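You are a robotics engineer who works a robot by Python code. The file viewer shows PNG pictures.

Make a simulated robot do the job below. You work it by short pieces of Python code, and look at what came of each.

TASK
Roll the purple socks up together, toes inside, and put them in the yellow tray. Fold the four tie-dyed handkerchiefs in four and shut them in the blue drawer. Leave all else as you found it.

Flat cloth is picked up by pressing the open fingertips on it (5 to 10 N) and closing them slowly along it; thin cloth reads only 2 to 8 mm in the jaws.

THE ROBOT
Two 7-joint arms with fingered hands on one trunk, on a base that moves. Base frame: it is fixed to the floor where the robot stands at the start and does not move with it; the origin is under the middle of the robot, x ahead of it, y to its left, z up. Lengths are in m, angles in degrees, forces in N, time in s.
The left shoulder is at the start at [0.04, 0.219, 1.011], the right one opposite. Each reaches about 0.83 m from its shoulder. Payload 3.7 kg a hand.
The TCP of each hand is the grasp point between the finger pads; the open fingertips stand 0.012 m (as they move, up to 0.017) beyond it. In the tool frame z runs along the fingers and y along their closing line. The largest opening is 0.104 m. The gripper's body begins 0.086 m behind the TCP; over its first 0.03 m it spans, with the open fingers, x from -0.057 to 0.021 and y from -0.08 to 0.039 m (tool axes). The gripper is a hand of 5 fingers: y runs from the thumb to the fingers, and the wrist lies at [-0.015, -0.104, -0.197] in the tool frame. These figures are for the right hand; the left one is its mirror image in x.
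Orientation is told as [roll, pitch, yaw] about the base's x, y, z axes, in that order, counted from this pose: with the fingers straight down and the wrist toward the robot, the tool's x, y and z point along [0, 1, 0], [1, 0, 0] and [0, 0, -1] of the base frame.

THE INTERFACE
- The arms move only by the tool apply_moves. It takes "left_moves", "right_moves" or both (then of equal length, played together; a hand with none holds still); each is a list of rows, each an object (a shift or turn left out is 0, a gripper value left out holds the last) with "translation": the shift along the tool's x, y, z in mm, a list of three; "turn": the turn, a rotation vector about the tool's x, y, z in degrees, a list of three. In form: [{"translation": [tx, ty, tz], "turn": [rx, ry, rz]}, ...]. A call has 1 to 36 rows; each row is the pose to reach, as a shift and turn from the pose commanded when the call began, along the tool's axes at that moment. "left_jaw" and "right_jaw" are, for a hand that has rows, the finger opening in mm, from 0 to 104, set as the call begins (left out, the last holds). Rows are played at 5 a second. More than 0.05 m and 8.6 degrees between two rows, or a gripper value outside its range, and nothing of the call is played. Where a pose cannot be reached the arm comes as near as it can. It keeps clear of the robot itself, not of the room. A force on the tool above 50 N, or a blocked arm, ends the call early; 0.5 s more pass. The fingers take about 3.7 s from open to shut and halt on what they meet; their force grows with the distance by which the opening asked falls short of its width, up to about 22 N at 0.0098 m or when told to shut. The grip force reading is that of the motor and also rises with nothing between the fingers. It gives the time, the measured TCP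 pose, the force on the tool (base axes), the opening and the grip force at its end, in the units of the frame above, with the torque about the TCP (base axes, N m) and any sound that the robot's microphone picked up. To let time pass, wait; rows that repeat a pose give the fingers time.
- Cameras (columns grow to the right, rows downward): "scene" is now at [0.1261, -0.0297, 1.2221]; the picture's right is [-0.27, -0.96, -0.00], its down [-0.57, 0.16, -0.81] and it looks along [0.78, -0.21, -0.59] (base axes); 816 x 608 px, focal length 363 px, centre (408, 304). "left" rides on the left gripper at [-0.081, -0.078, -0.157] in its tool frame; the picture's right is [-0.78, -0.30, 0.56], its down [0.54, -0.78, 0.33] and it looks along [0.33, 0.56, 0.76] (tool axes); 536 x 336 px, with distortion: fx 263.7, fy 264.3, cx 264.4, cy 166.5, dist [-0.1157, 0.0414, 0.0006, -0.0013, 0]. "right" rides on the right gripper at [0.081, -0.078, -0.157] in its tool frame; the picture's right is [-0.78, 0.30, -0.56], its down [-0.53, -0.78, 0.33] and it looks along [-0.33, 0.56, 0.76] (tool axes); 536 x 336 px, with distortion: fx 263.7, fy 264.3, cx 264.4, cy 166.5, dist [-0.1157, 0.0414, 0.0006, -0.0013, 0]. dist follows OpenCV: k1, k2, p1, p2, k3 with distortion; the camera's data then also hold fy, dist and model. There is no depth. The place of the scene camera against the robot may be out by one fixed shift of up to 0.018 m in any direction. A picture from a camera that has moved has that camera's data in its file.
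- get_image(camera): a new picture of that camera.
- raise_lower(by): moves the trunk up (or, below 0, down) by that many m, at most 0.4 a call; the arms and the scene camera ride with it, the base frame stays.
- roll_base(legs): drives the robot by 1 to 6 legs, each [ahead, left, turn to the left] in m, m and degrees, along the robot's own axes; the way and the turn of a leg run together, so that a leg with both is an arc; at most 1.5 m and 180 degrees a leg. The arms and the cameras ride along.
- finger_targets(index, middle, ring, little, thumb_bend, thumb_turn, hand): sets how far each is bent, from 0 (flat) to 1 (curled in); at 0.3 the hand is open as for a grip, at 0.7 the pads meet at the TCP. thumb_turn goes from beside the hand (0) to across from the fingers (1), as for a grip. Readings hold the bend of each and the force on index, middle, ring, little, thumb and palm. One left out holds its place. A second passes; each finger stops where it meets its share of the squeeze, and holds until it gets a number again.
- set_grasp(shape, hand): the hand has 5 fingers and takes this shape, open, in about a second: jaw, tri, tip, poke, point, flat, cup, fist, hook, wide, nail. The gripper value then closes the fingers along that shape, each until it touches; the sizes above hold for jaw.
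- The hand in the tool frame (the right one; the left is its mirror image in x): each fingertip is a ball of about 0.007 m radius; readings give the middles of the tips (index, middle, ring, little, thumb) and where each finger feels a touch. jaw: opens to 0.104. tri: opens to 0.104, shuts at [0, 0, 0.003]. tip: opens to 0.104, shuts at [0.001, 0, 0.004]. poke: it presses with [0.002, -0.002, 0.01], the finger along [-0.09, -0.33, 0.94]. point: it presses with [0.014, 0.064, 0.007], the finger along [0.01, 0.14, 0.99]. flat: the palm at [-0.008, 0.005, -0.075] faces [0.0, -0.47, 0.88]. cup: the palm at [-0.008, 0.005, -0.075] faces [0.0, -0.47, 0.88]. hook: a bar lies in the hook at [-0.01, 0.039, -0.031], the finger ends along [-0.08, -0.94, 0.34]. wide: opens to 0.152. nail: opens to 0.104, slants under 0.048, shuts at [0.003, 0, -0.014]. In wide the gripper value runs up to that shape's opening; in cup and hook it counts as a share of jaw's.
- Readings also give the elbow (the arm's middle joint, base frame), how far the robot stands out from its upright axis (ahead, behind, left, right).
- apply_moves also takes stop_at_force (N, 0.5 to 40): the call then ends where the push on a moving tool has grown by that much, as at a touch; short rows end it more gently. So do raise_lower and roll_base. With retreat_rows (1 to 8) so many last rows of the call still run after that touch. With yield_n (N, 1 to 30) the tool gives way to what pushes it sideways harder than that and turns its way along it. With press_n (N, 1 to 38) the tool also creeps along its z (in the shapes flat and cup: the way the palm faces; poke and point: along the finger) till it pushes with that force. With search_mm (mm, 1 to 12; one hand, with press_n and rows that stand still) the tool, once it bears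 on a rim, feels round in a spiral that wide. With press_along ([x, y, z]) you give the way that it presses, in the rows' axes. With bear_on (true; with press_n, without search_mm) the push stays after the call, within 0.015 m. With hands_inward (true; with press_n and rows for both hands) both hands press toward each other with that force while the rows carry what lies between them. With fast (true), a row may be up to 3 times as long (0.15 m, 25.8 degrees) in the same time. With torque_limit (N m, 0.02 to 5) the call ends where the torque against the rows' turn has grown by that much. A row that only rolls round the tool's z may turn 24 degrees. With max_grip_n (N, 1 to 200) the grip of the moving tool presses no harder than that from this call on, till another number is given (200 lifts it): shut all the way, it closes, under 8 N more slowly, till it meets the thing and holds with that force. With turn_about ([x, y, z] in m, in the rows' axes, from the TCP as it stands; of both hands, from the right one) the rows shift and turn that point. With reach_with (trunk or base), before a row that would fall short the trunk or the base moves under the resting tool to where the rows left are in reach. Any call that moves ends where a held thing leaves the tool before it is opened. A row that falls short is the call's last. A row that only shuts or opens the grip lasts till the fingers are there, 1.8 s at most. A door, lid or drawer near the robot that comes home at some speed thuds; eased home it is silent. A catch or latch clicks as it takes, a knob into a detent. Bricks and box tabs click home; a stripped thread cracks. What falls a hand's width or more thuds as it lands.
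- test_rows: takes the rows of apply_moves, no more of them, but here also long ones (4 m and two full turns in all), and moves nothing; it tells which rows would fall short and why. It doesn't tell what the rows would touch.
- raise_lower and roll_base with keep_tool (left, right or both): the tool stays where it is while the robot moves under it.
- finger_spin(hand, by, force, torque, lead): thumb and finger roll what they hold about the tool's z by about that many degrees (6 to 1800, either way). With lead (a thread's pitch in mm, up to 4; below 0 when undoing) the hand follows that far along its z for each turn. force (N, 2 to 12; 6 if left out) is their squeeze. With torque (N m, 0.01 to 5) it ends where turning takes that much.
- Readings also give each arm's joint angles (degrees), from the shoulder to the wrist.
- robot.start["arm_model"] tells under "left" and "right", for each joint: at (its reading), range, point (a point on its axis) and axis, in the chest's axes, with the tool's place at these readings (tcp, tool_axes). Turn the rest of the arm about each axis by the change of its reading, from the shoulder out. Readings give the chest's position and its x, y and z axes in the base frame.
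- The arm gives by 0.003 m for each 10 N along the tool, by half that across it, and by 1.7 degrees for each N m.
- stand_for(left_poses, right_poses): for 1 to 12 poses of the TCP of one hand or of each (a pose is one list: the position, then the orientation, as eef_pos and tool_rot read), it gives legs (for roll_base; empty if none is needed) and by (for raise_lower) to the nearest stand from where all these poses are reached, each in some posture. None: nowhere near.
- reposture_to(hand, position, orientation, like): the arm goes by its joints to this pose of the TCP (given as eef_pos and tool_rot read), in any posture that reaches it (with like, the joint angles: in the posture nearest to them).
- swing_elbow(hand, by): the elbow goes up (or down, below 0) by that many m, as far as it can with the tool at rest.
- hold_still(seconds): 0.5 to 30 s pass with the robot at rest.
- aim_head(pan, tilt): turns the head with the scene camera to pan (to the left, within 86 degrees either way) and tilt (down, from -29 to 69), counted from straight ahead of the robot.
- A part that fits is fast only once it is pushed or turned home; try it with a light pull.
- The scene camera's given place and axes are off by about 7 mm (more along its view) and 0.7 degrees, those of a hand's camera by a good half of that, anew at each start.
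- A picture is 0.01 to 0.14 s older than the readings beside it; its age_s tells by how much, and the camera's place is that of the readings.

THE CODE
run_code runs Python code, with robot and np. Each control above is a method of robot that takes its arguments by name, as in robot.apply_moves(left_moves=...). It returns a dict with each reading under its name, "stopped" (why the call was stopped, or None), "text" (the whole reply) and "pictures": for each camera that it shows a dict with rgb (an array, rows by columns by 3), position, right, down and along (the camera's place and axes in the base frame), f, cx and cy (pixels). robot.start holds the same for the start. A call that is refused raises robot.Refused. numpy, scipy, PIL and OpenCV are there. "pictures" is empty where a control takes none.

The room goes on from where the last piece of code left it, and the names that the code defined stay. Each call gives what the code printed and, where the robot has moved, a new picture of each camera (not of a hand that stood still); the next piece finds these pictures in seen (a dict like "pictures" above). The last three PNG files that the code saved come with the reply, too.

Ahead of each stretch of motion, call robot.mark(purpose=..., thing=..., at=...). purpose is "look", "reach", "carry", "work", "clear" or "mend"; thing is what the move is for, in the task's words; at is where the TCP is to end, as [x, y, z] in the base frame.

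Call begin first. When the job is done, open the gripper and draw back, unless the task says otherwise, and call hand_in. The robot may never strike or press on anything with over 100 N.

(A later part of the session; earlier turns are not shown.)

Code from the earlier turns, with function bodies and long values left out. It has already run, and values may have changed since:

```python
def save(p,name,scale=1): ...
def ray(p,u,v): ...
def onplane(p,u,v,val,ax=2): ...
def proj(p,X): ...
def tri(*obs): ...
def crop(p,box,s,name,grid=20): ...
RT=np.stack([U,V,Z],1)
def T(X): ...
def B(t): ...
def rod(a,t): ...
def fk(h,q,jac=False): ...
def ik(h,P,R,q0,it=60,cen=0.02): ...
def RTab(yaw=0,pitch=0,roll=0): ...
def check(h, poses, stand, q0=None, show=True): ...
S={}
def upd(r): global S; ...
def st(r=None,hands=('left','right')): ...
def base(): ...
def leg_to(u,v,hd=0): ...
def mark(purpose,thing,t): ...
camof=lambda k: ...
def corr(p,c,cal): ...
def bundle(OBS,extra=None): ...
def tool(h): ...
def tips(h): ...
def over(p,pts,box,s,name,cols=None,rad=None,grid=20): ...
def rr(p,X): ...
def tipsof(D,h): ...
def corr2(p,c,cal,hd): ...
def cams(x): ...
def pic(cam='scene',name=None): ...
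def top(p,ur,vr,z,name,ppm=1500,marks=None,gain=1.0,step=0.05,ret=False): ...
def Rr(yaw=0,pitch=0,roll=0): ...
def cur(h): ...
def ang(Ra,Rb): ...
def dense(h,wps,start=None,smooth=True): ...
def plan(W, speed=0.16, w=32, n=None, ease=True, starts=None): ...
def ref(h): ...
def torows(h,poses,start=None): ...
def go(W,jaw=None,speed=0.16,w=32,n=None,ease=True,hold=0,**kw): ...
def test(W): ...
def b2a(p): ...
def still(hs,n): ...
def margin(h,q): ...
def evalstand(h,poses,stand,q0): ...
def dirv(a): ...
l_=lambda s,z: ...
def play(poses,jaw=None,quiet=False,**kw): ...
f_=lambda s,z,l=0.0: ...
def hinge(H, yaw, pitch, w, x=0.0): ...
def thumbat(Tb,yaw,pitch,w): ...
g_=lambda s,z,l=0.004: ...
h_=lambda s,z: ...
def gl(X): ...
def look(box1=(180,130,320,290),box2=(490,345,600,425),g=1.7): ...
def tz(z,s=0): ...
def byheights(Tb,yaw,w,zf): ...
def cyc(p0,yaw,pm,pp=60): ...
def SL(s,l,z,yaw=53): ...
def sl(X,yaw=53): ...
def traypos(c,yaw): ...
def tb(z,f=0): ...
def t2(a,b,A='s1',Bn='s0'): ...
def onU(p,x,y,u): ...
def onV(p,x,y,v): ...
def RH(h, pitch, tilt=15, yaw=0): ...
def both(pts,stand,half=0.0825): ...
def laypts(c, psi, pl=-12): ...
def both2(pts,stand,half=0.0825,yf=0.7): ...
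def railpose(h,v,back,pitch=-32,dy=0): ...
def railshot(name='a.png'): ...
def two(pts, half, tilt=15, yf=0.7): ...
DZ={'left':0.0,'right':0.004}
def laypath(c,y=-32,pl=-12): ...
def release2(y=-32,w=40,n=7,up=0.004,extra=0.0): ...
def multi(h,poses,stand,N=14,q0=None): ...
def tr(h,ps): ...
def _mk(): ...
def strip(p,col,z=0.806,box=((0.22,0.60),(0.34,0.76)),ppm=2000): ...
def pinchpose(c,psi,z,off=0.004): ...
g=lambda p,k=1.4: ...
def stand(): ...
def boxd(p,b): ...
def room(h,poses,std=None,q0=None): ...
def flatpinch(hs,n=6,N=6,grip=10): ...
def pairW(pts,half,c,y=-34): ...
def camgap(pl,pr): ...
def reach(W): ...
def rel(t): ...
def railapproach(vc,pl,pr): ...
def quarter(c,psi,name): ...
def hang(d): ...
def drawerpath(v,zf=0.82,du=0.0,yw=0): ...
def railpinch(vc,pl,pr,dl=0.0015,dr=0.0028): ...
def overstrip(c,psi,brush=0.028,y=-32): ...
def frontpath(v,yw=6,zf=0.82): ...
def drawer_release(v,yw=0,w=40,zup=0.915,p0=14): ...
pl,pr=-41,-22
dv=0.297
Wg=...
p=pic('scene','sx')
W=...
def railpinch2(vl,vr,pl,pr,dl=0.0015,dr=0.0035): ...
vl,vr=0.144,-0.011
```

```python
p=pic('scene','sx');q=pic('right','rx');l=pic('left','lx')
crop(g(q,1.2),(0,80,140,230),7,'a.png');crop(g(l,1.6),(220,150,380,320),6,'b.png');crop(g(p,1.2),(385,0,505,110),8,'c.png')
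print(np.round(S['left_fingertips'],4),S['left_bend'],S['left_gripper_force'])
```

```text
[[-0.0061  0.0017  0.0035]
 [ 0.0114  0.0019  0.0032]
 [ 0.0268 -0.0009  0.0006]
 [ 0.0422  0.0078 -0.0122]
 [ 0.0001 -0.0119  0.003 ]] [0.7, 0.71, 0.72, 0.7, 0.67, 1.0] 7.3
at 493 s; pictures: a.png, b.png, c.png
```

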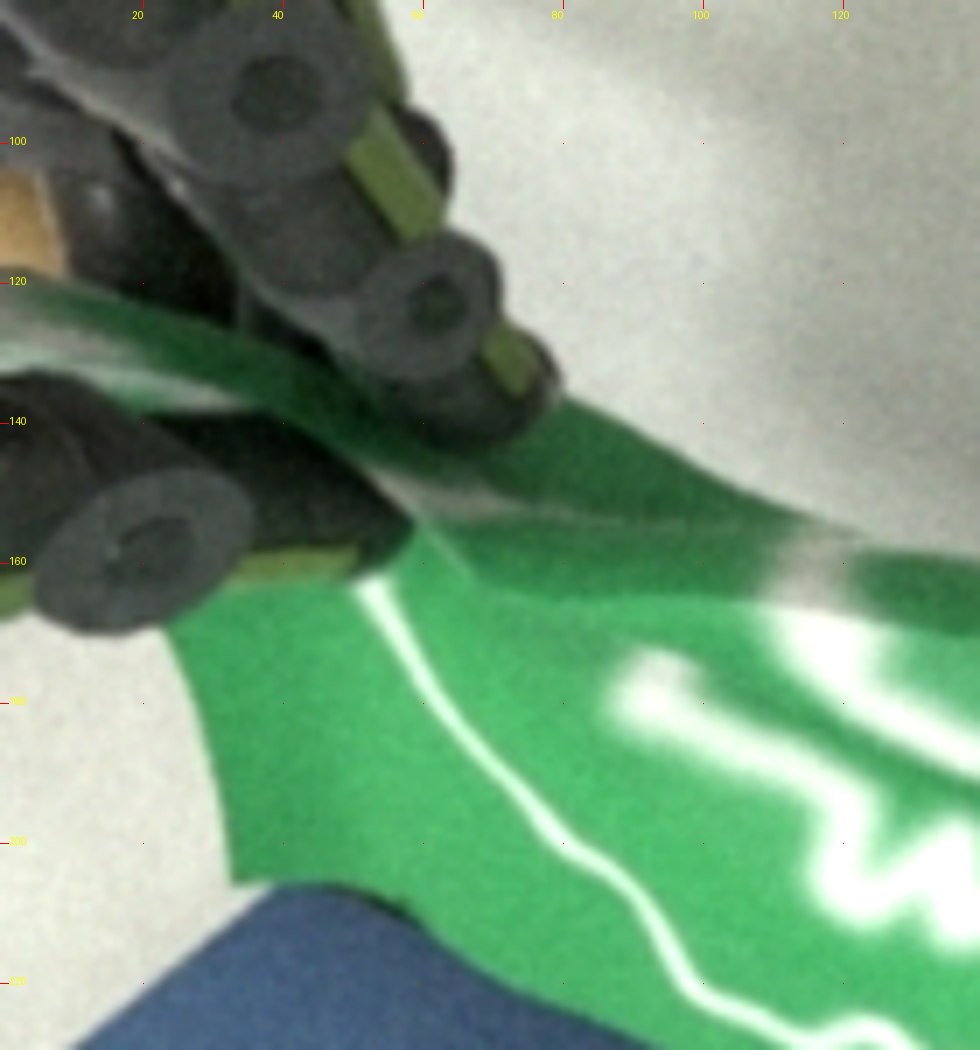

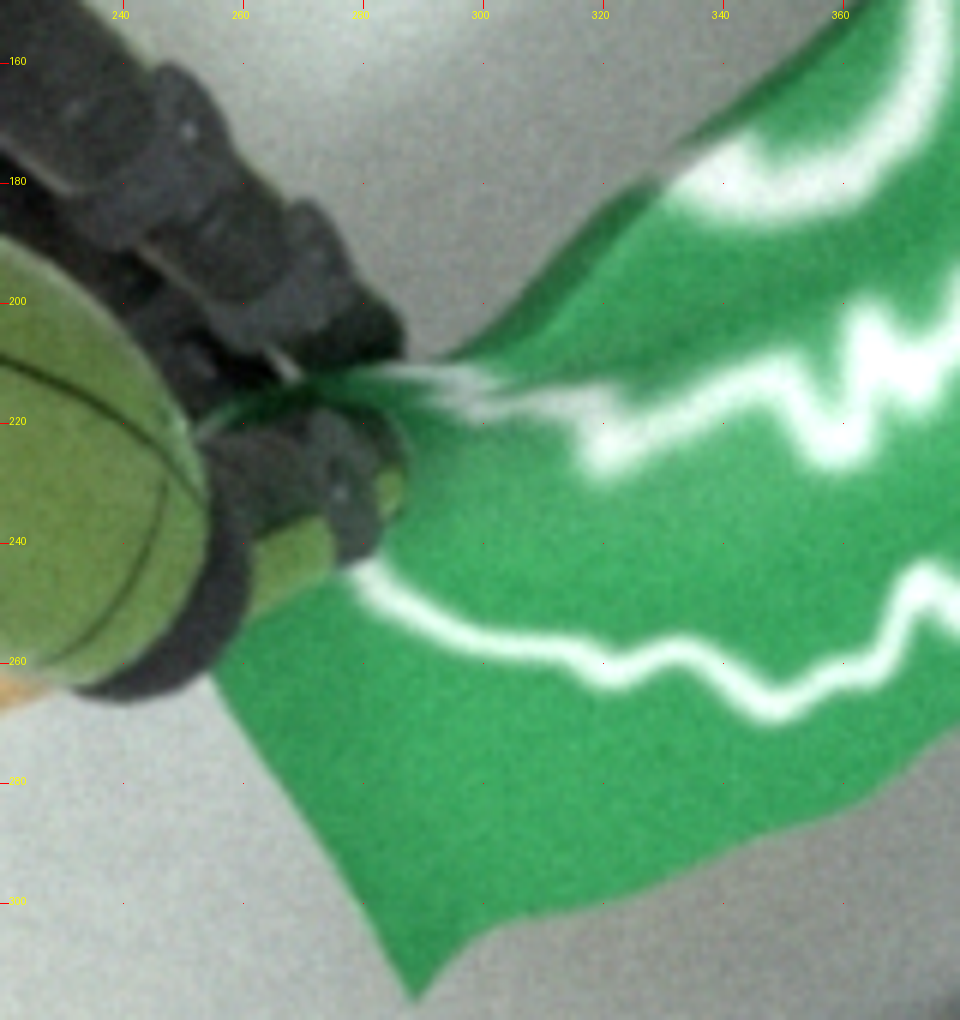

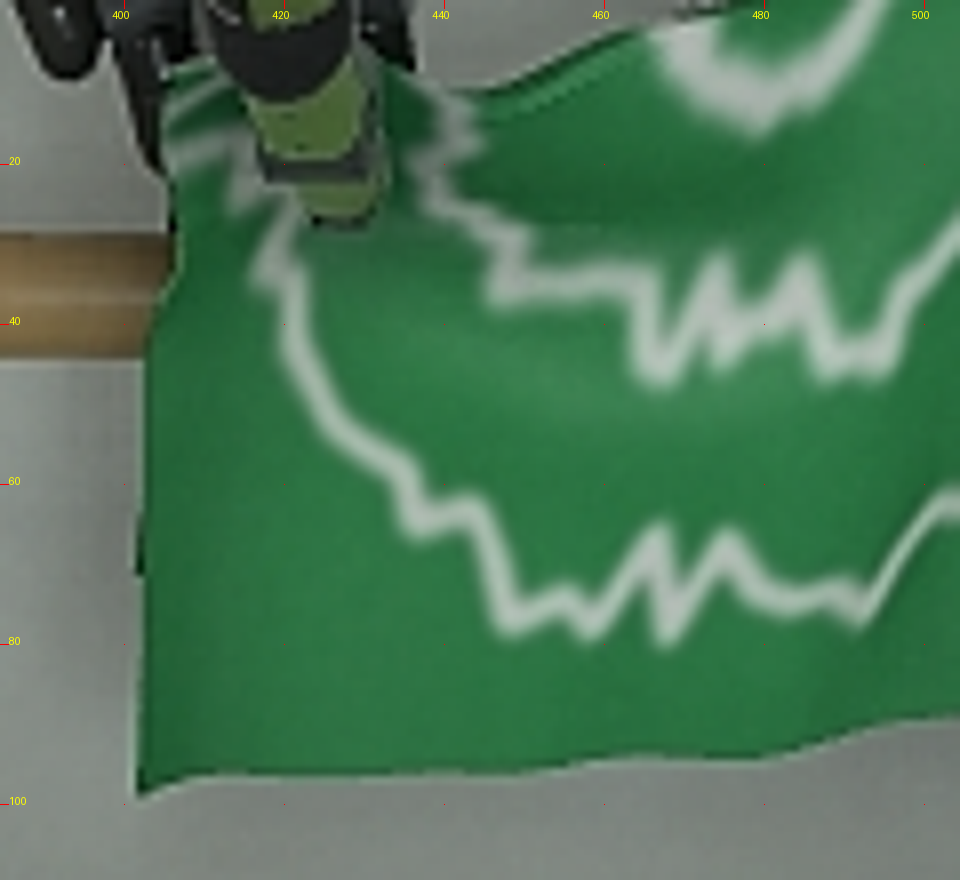

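```python
vc=0.0665
Wl=two([((0.639,vc,1.335),0,-33),((0.603,vc,1.367),0,-33),((0.555,vc+0.02,1.33),0,-32),((0.52,vc+0.08,1.24),-3,-27),((0.503,0.195,1.16),-10,-23)],0.0775)
Wl['left'][0]=(Wl['left'][0][0]+[-0.004,0,-0.003],RH('left',-38));Wl['right'][0]=(Wl['right'][0][0]+[0.004,0,0.003],RH('right',-27))
if reach(Wl):
    mark('carry','green handkerchief',(0.325,0.50,0.823))
    r=go(Wl,speed=0.17)
    if not r['stopped']:
        leg=leg_to(-0.081,0.477,0)
        r=robot.roll_base(legs=[leg]);CMD={};st(r);print(base())
    p=pic('scene','sx');crop(g(p,1.2),(280,100,520,300),4,'a.png')
```

```text
every row is in reach
t 496.3 stopped: None
  left T [0.516  0.2726 1.16  ] rpyT [-15.2 -22.9  -7. ] F [-0.1 -0.1  0. ] w 0.0 g 9.6 ff [0.0, 0.0, 0.0, 0.1, 0.0, 0.0] q [  91   40  -66  101 -124   66 -122]
  right T [0.4892 0.1207 1.1615] rpyT [ 15.  -22.8  -6.7] F [-0.8  0.4  0.7] w 0.0 g 9.4 ff [0.1, 0.0, 0.0, 0.0, 0.0, 0.0] q [ 121   33 -102  107 -124   66  -86]
t 499.0 stopped: None
  left T [0.5172 0.5735 1.1601] rpyT [-15.3 -22.9  -6.8] F [-0.2 -0.1 -0.4] w 0.0 g 10.8 ff [0.1, 0.0, 0.1, 0.1, 0.1, 0.0] q [  91   40  -66  101 -124   66 -122]
  right T [0.4908 0.4219 1.162 ] rpyT [ 14.9 -22.8  -6.5] F [-1.3  0.5  0.2] w 0.0 g 10.6 ff [0.0, 0.0, 0.2, 0.0, 0.1, 0.0] q [ 121   33 -102  107 -124   66  -86]
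(array([-0.0799,  0.4776]), -0.10000000000000142, 1.1587)
at 499 s; pictures: scene, right, left, a.png
```

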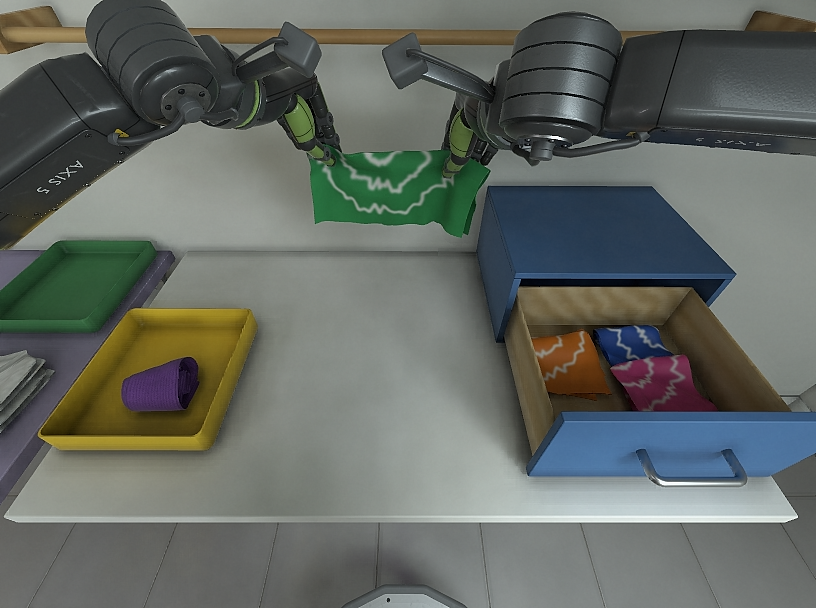

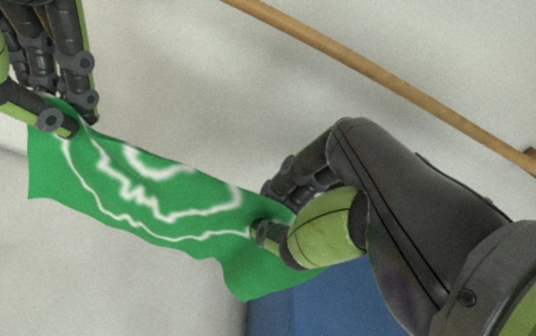

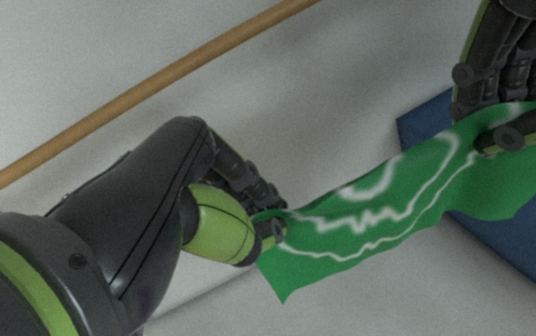

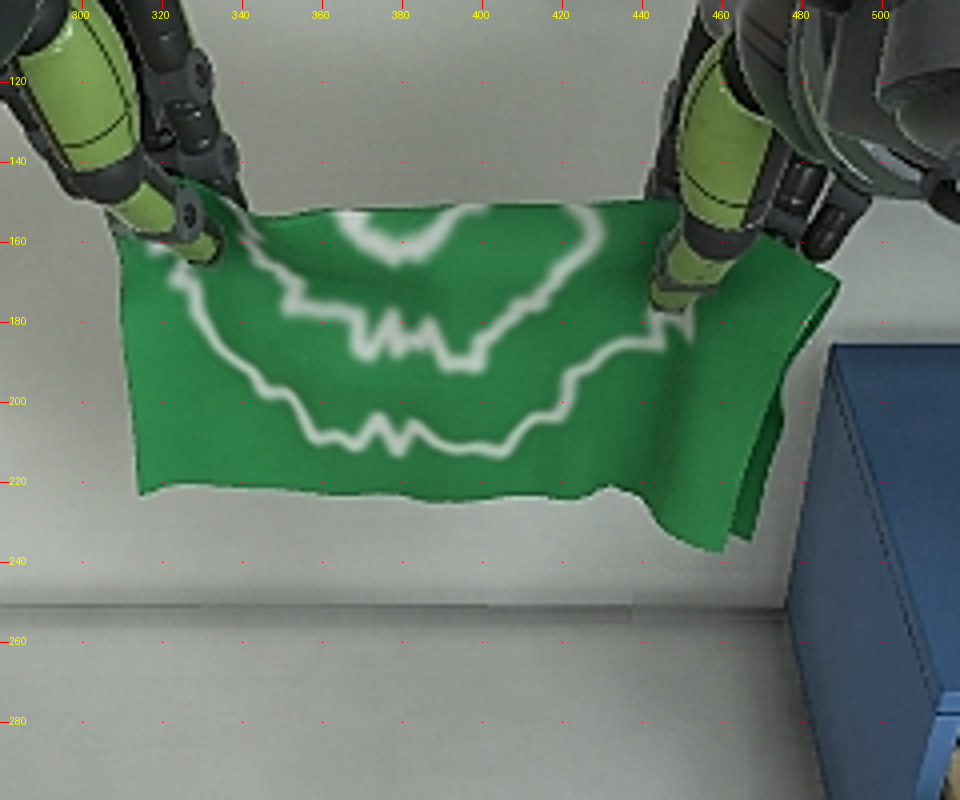

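```python
DZ['right']=0.004
Wy=two(laypath((0.415,0.55)),0.079)
print([float(camgap(a,b)) for a,b in zip(Wy['left'],Wy['right'])])
if reach(Wy):
    mark('carry','green handkerchief',Wy['right'][-1][0])
    r=go(Wy,speed=0.14)
```

```text
[0.024, 0.025, 0.025, 0.025, 0.025, 0.025]
every row is in reach
t 503.6 stopped: None
  left T [0.4157 0.6426 0.8192] rpyT [-15.  -11.9 -22.3] F [-0.2 -0.3  0.1] w 0.0 g 9.8 ff [0.1, 0.0, 0.1, 0.0, 0.1, 0.1] q [  53   58  -77  107 -133   29 -137]
  right T [0.3317 0.5088 0.823 ] rpyT [ 15.  -12.  -22.5] F [-0.6  0.3  0.5] w 0.0 g 9.8 ff [0.0, 0.0, 0.1, 0.0, 0.1, 0.0] q [  80    6 -117  114 -154   99  -35]
at 504 s; pictures: scene, right, left
```

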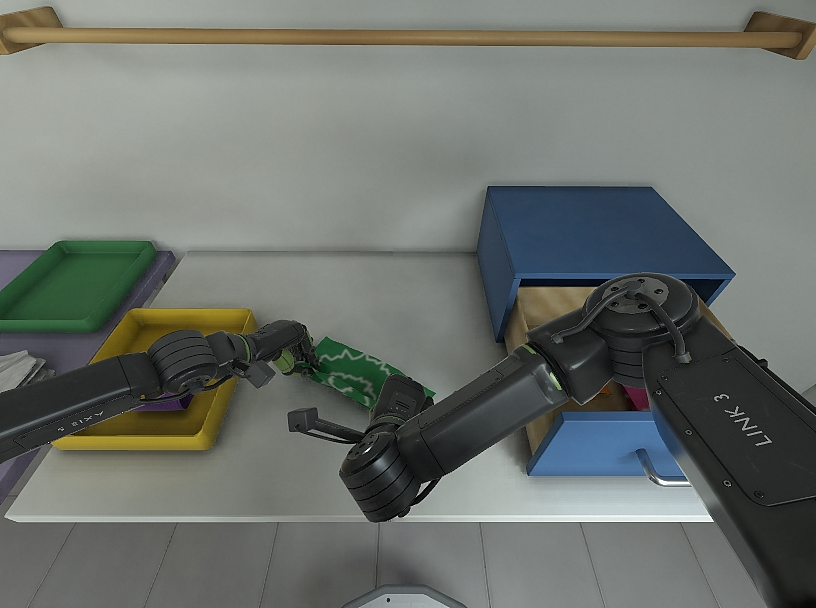

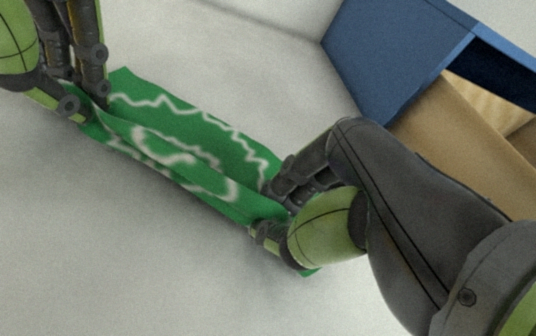

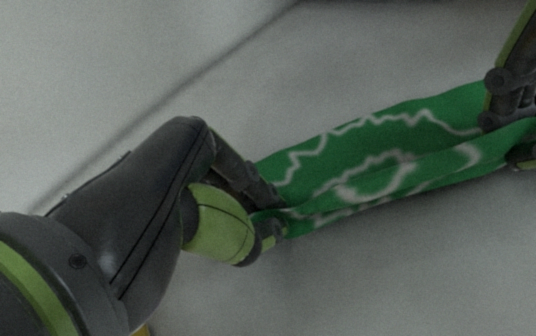

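```python
mark('clear','green handkerchief',(0.30,0.51,0.88))
release2()
W=overstrip((0.38,0.552),58,brush=0.034)
if reach(W):
    mark('reach','green handkerchief',(0.38,0.552,0.815))
    go(W,jaw={'right':64},speed=0.16,w=38)
    p=pic('scene','sx');q=pic('right','rx');l=pic('left','lx')
    top(q,(0.22,0.54),(0.40,0.74),0.807,'a.png',ppm=2600,gain=1.2,step=0.02);top(p,(0.22,0.54),(0.40,0.74),0.805,'b.png',ppm=2600,gain=1.4,step=0.02);top(l,(0.22,0.54),(0.40,0.74),0.804,'c.png',ppm=2600,gain=1.6,step=0.02)
```

```text
t 506.2 stopped: None
  left T [0.3996 0.653  0.8267] rpyT [-15.  -11.9 -22.2] F [ 0.1 -0.6 -0.5] w 0.04 g 0.0 ff [0.0, 0.0, 0.1, 0.0, 0.0, 0.0] q [  52   62  -76  111 -133   29 -136]
  right T [0.3157 0.5177 0.8307] rpyT [ 15.  -11.9 -22.5] F [-0.3  0.3  0.3] w 0.0402 g 0.0 ff [0.0, 0.1, 0.0, 0.1, 0.0, 0.0] q [  80    4 -116  115 -152  102  -34]
every row is in reach
t 510.0 stopped: None
  left T [0.4103 0.7492 0.98  ] rpyT [ -1.  -11.7 -19.8] F [-0.4 -0.1 -0.2] w 0.04 g 0.0 ff [0.0, 0.0, 0.1, 0.0, 0.0, 0.0] q [  68   75  -67  120 -116   50 -148]
  right T [0.3805 0.5513 0.8849] rpyT [-0.1  0.1 58. ] F [-0.2 -0.3  0. ] w 0.0628 g 0.1 ff [0.0, 0.1, 0.0, 0.0, 0.0, 0.1] q [ 104   13 -122   98 -106   28 -139]
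at 510 s; pictures: scene, right, left, a.png, b.png, c.png
```

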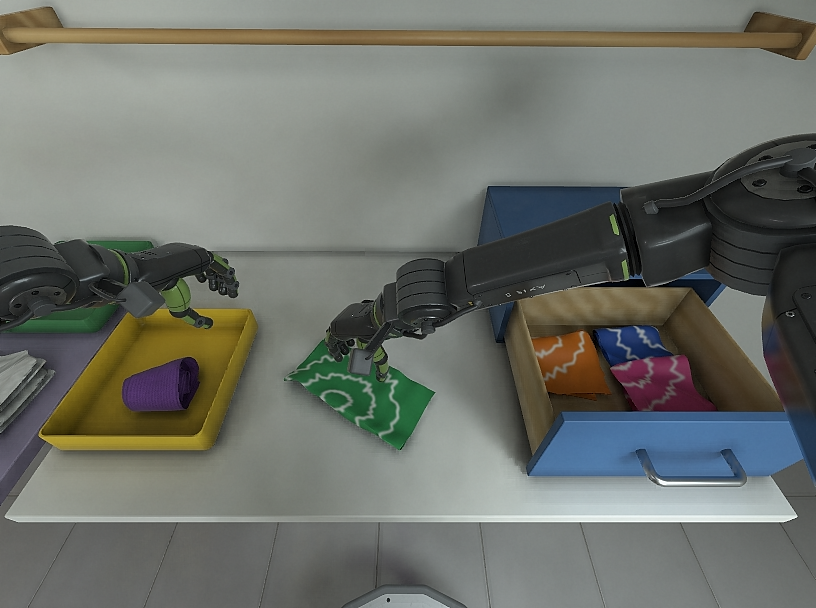

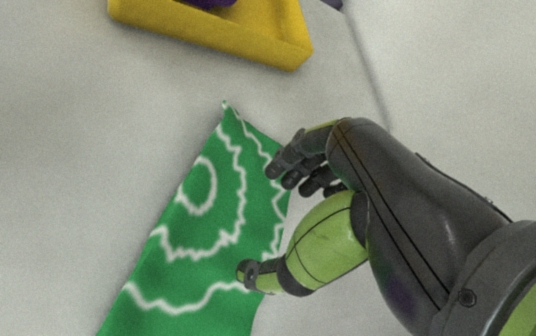

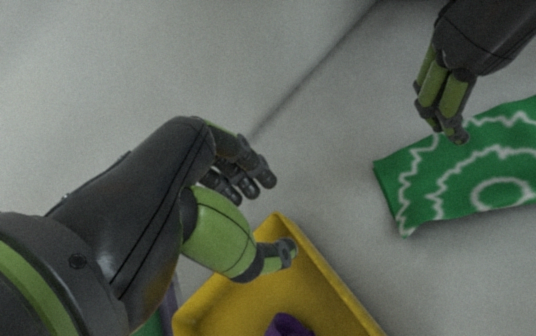

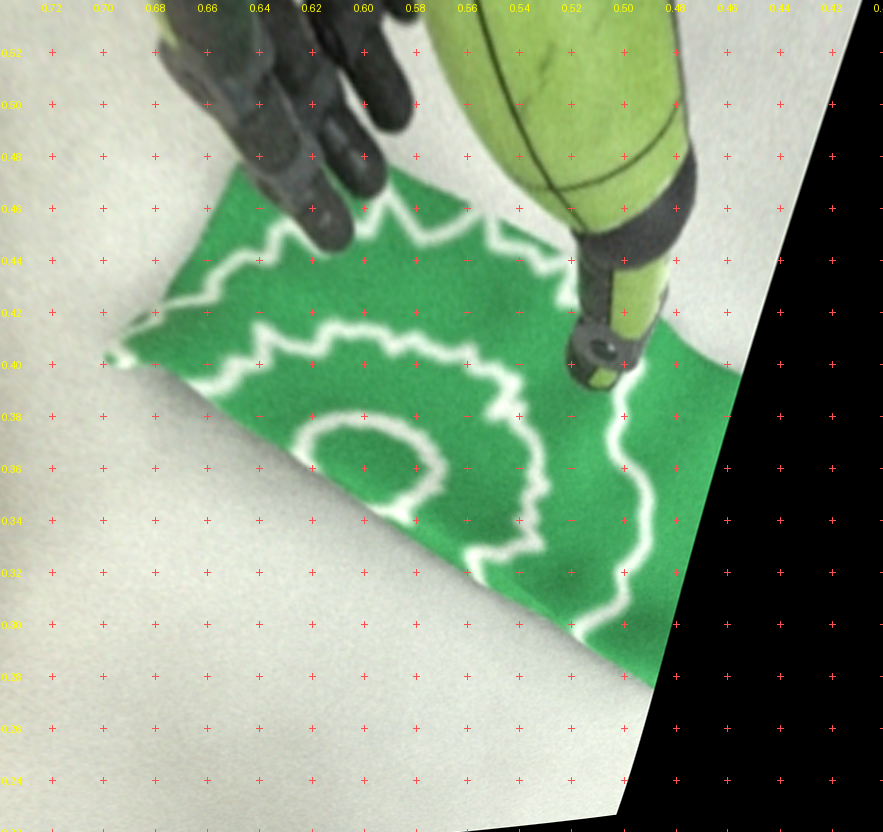

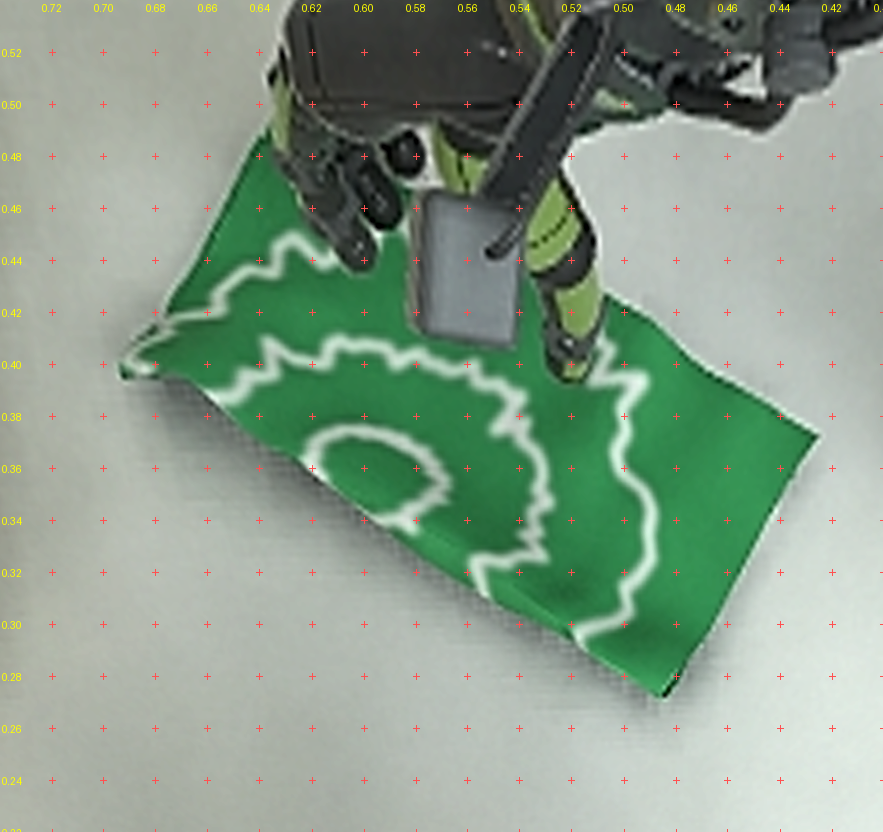

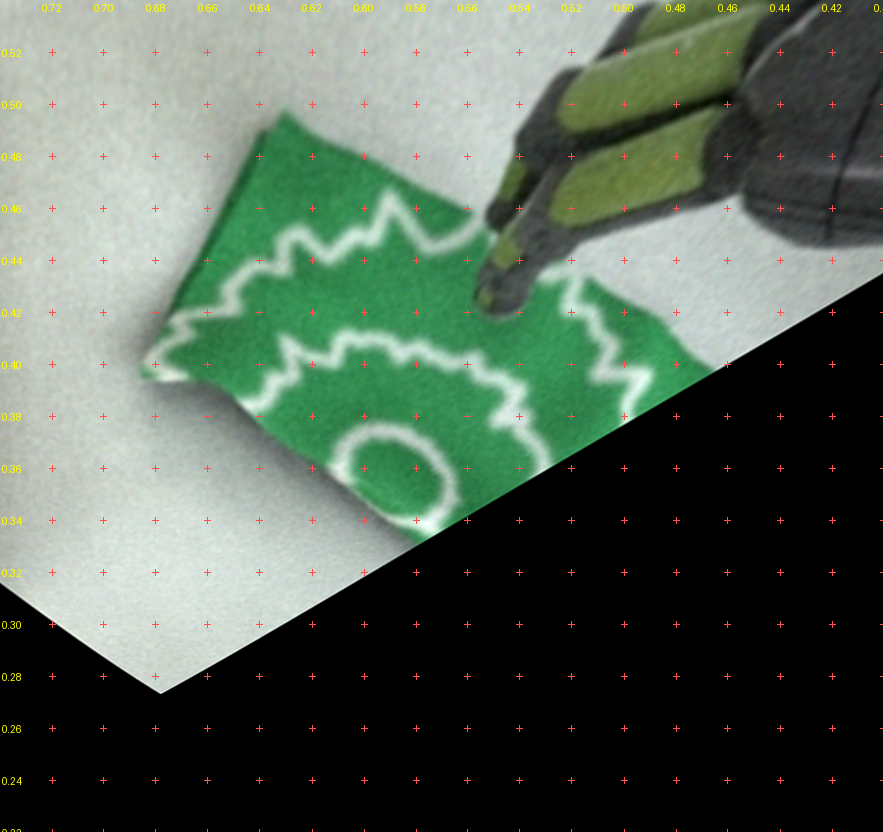

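```python
quarter((0.386,0.557),59.5,'green handkerchief')
```

```text
every row is in reach
touch z {'right': np.float64(0.8155)}
t 516.7 stopped: None
  right T [0.3825 0.5588 0.8146] rpyT [-0.2  0.  59.4] F [-1.  -1.   6.9] w 0.0032 g 12.3 ff [0.0, 0.0, 0.0, 0.0, 0.1, 0.0] q [  92   11 -120   91 -116   27 -140]
t 519.6 stopped: None
  right T [0.378  0.5378 0.9715] rpyT [ 0.5  0.9 49.8] F [-0.2  0.2 -0.3] w 0.0018 g 12.6 ff [0.0, 0.1, 0.0, 0.1, 0.0, 0.0] q [ 112   18 -114  103  -98   39 -136]
at 520 s; pictures: scene, right, a.png, b.png, c.png
```

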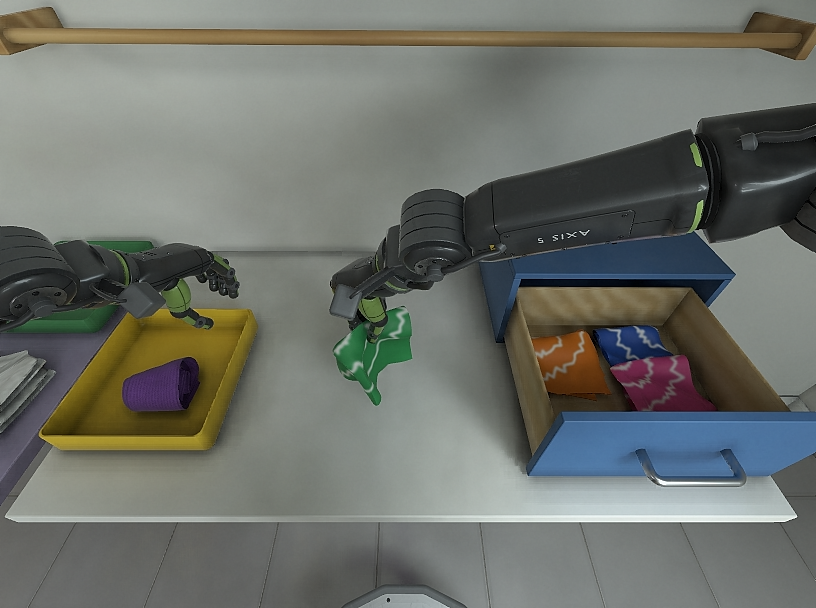

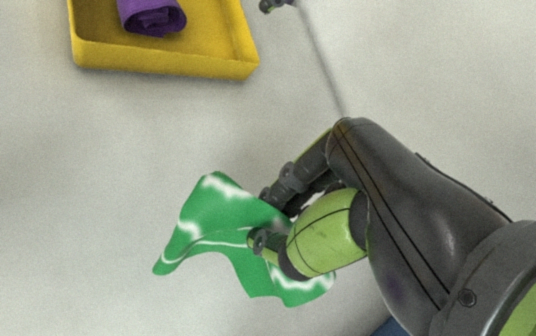

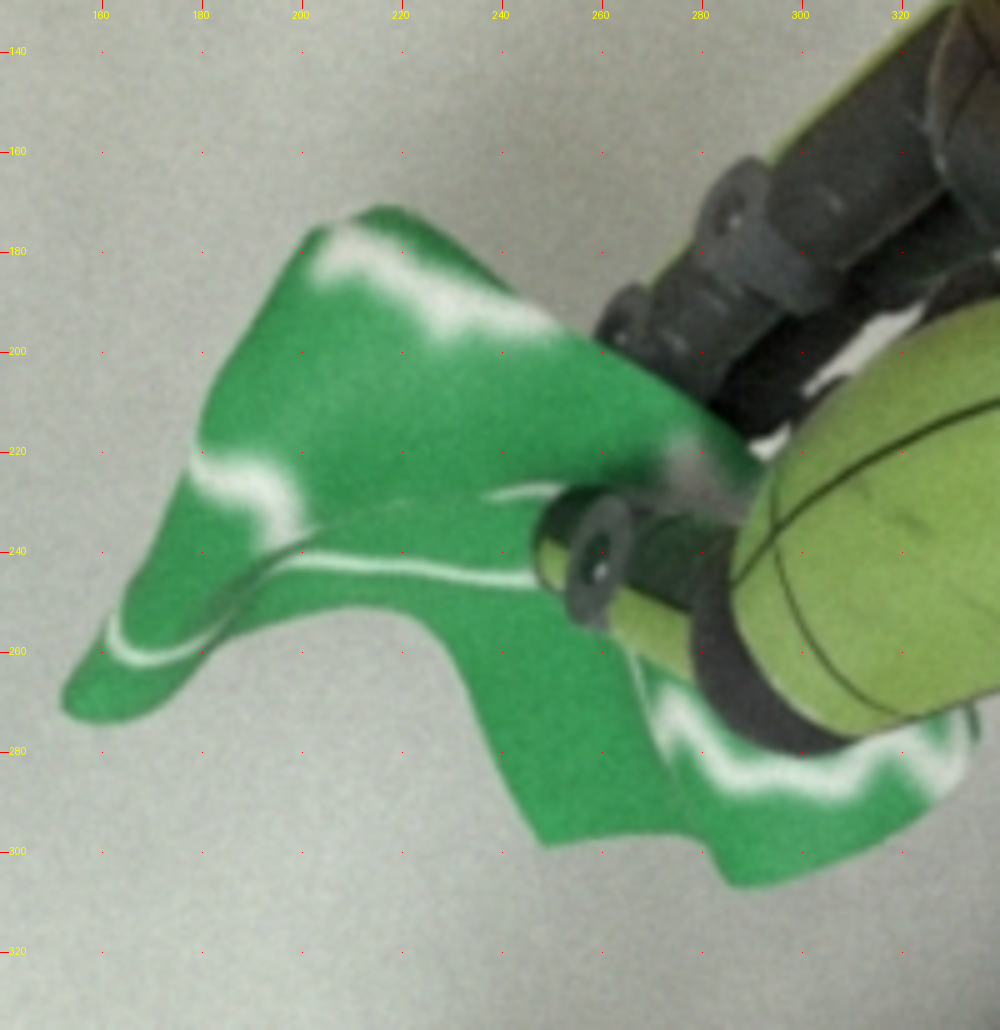

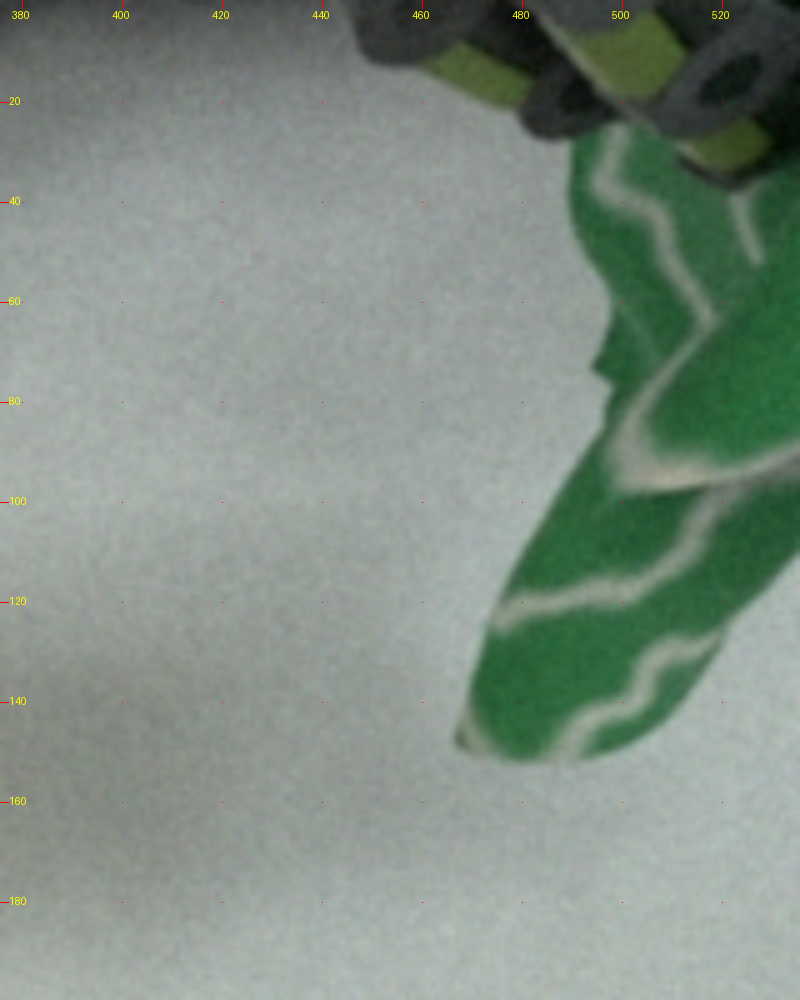

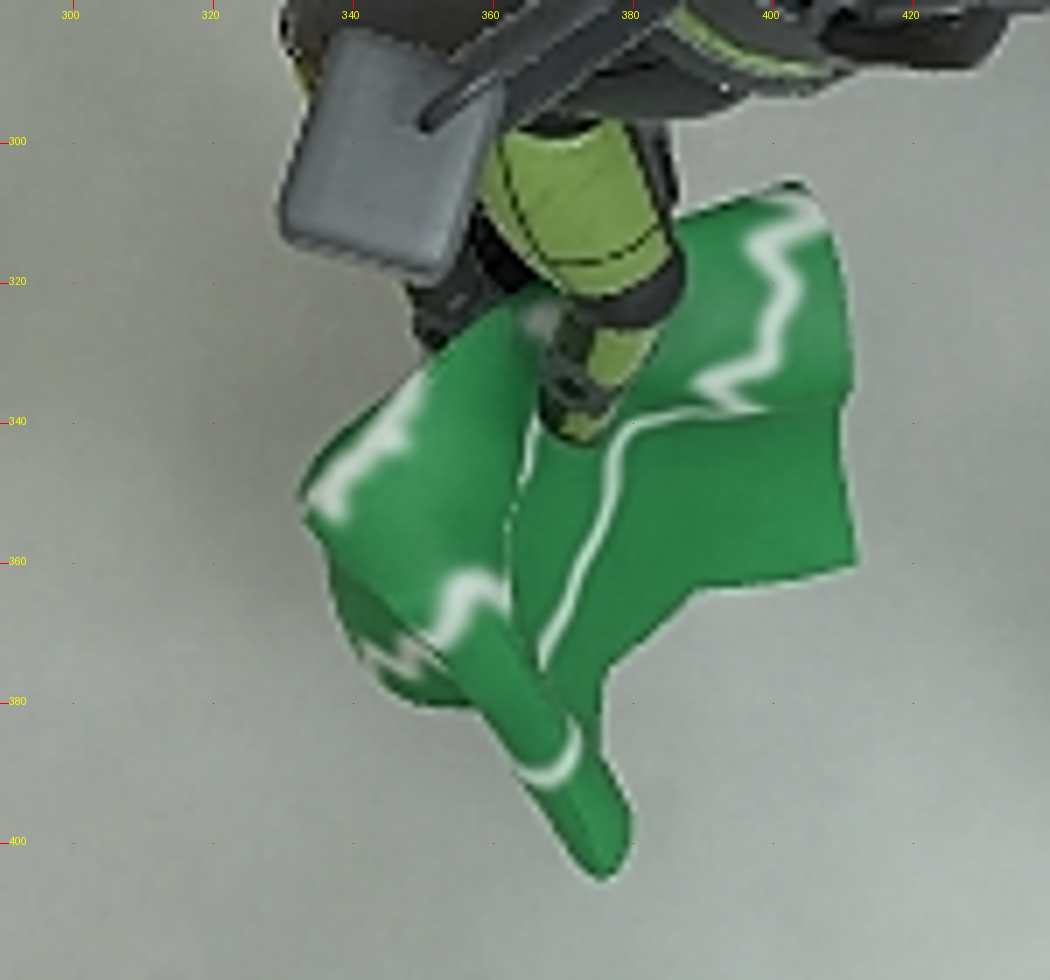

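```python
W=frontpath(0.207,yw=4)
W[-1]=((0.389,0.207,0.851),Rr(4,14));W[-2]=((0.371,0.207,0.874),Rr(4,17))
room('right',W)
if reach({'right':W}):
    mark('carry','green handkerchief',W[-1][0])
    r=go({'right':W},speed=0.14)
    p=pic('scene','sx');q=pic('right','rx')
    top(q,(0.24,0.48),(0.07,0.31),0.83,'c.png',ppm=3600,gain=1.6,step=0.02)
```

```text
right [0.378 0.45  1.05 ] marg 34 [ 110   32  -97  110  -96   65 -132] near cab [0.292, 0.194, 0.329, 0.179] elbow [0.22 0.11 1.26]
right [0.362 0.33  1.085] marg 30 [ 113   48  -92  113  -90   80 -132] near cab [0.322, 0.193, 0.316, 0.152] elbow [0.17 0.04 1.25]
right [0.347 0.242 1.08 ] marg 26 [ 114   59  -92  112  -87   88 -133] near cab [0.321, 0.192, 0.293, 0.148] elbow [0.12 0.   1.23]
right [0.322 0.207 1.01 ] marg 28 [ 104   66  -93  116  -90   87 -134] near panel [0.19, 0.112, 0.18, 0.09] elbow [ 0.1  -0.02  1.2 ]
right [0.298 0.207 0.963] marg 25 [  96   68  -92  119  -93   85 -133] near panel [0.157, 0.064, 0.132, 0.041] elbow [ 0.1  -0.02  1.17]
right [0.314 0.207 0.938] marg 28 [  92   66  -92  116  -97   82 -134] near panel [0.137, 0.062, 0.114, 0.039] elbow [ 0.11 -0.02  1.16]
right [0.345 0.207 0.906] marg 31 [  87   64  -92  112 -104   75 -134] near wallL [0.175, 0.07, 0.124, 0.038] elbow [ 0.11 -0.01  1.15]
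right [0.371 0.207 0.874] marg 34 [  82   63  -93  110 -112   68 -133] near wallL [0.144, 0.053, 0.09, 0.033] elbow [ 0.12 -0.01  1.14]
right [0.389 0.207 0.851] marg 37 [  79   61  -93  107 -116   63 -132] near cab [0.128, 0.052, 0.113, 0.022] elbow [ 0.12 -0.01  1.13]
every row is in reach
t 526.2 stopped: None
  right T [0.3891 0.2055 0.8468] rpyT [ 0.4 14.2  4.4] F [-0.4 -0.1  0.6] w 0.0016 g 12.1 ff [0.0, 0.0, 0.0, 0.0, 0.0, 0.1] q [ 101   58 -122  107 -111   51 -126]
at 526 s; pictures: scene, right, c.png
```

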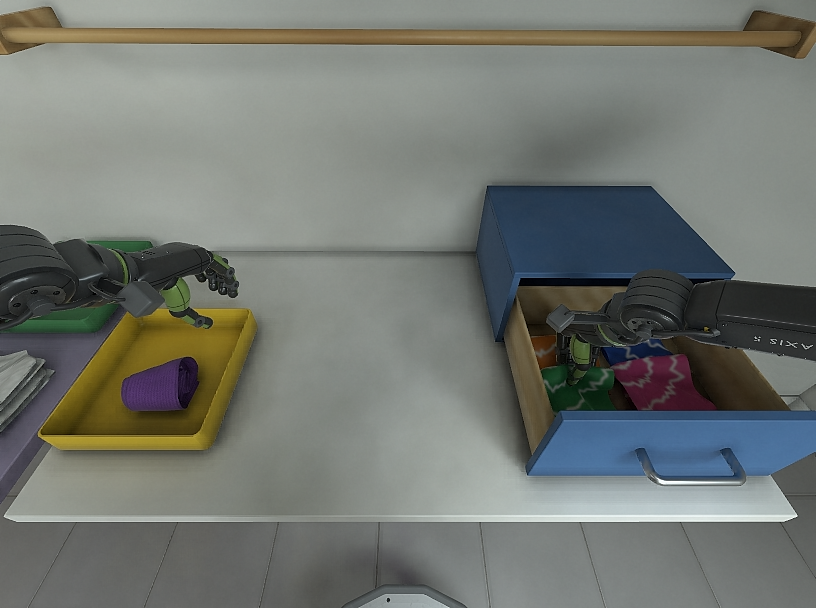

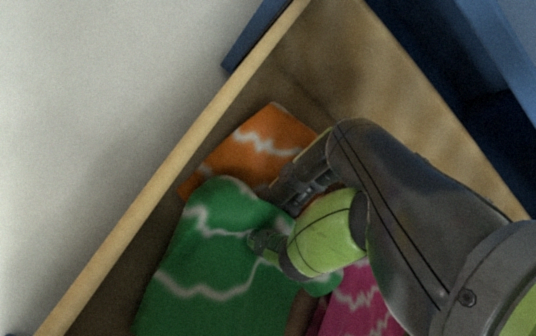

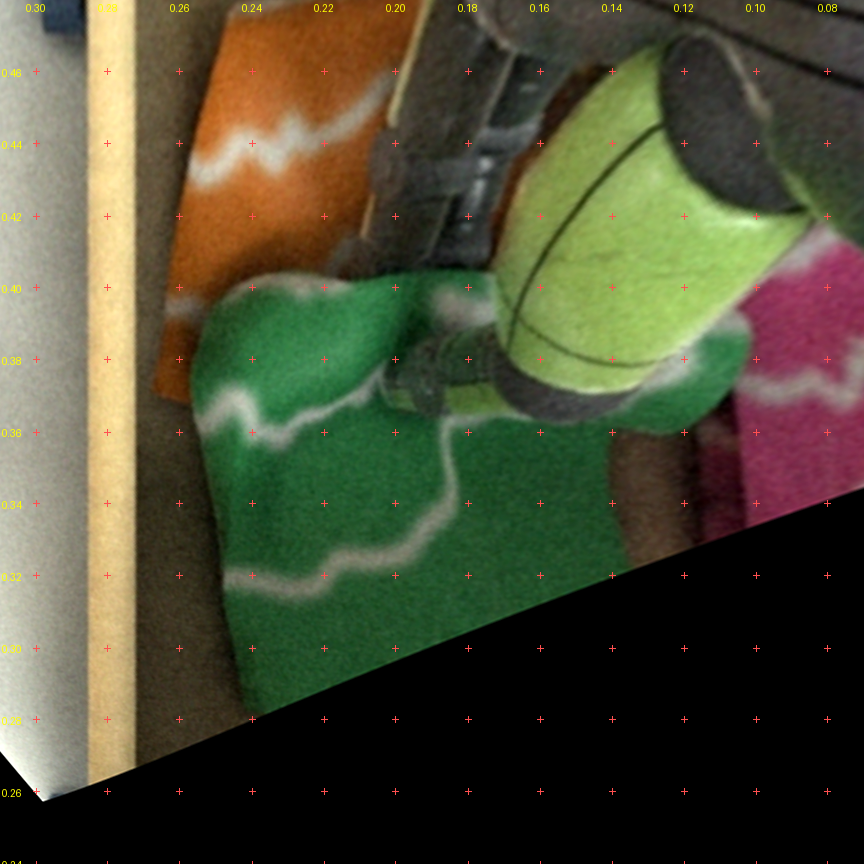

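```python
mark('clear','green handkerchief',(0.385,0.20,0.925))
drawer_release(0.198,4,zup=0.925)
p=pic('scene','sx');q=pic('right','rx')
crop(g(p,2.0),(520,325,650,425),8,'a.png',grid=10);crop(g(q,1.7),(90,130,310,336),5,'b.png',grid=10);top(q,(0.24,0.48),(0.07,0.31),0.83,'c.png',ppm=3600,gain=1.7,step=0.02)
```

```text
t 529.7 stopped: None
  right T [0.3889 0.1964 0.9207] rpyT [0.2 5.3 0.4] F [-0.1 -0.   0. ] w 0.0408 g 0.0 ff [0.0, 0.0, 0.1, 0.0, 0.0, 0.0] q [ 109   66 -119  117 -116   57 -120]
at 530 s; pictures: scene, right, a.png, b.png, c.png
```

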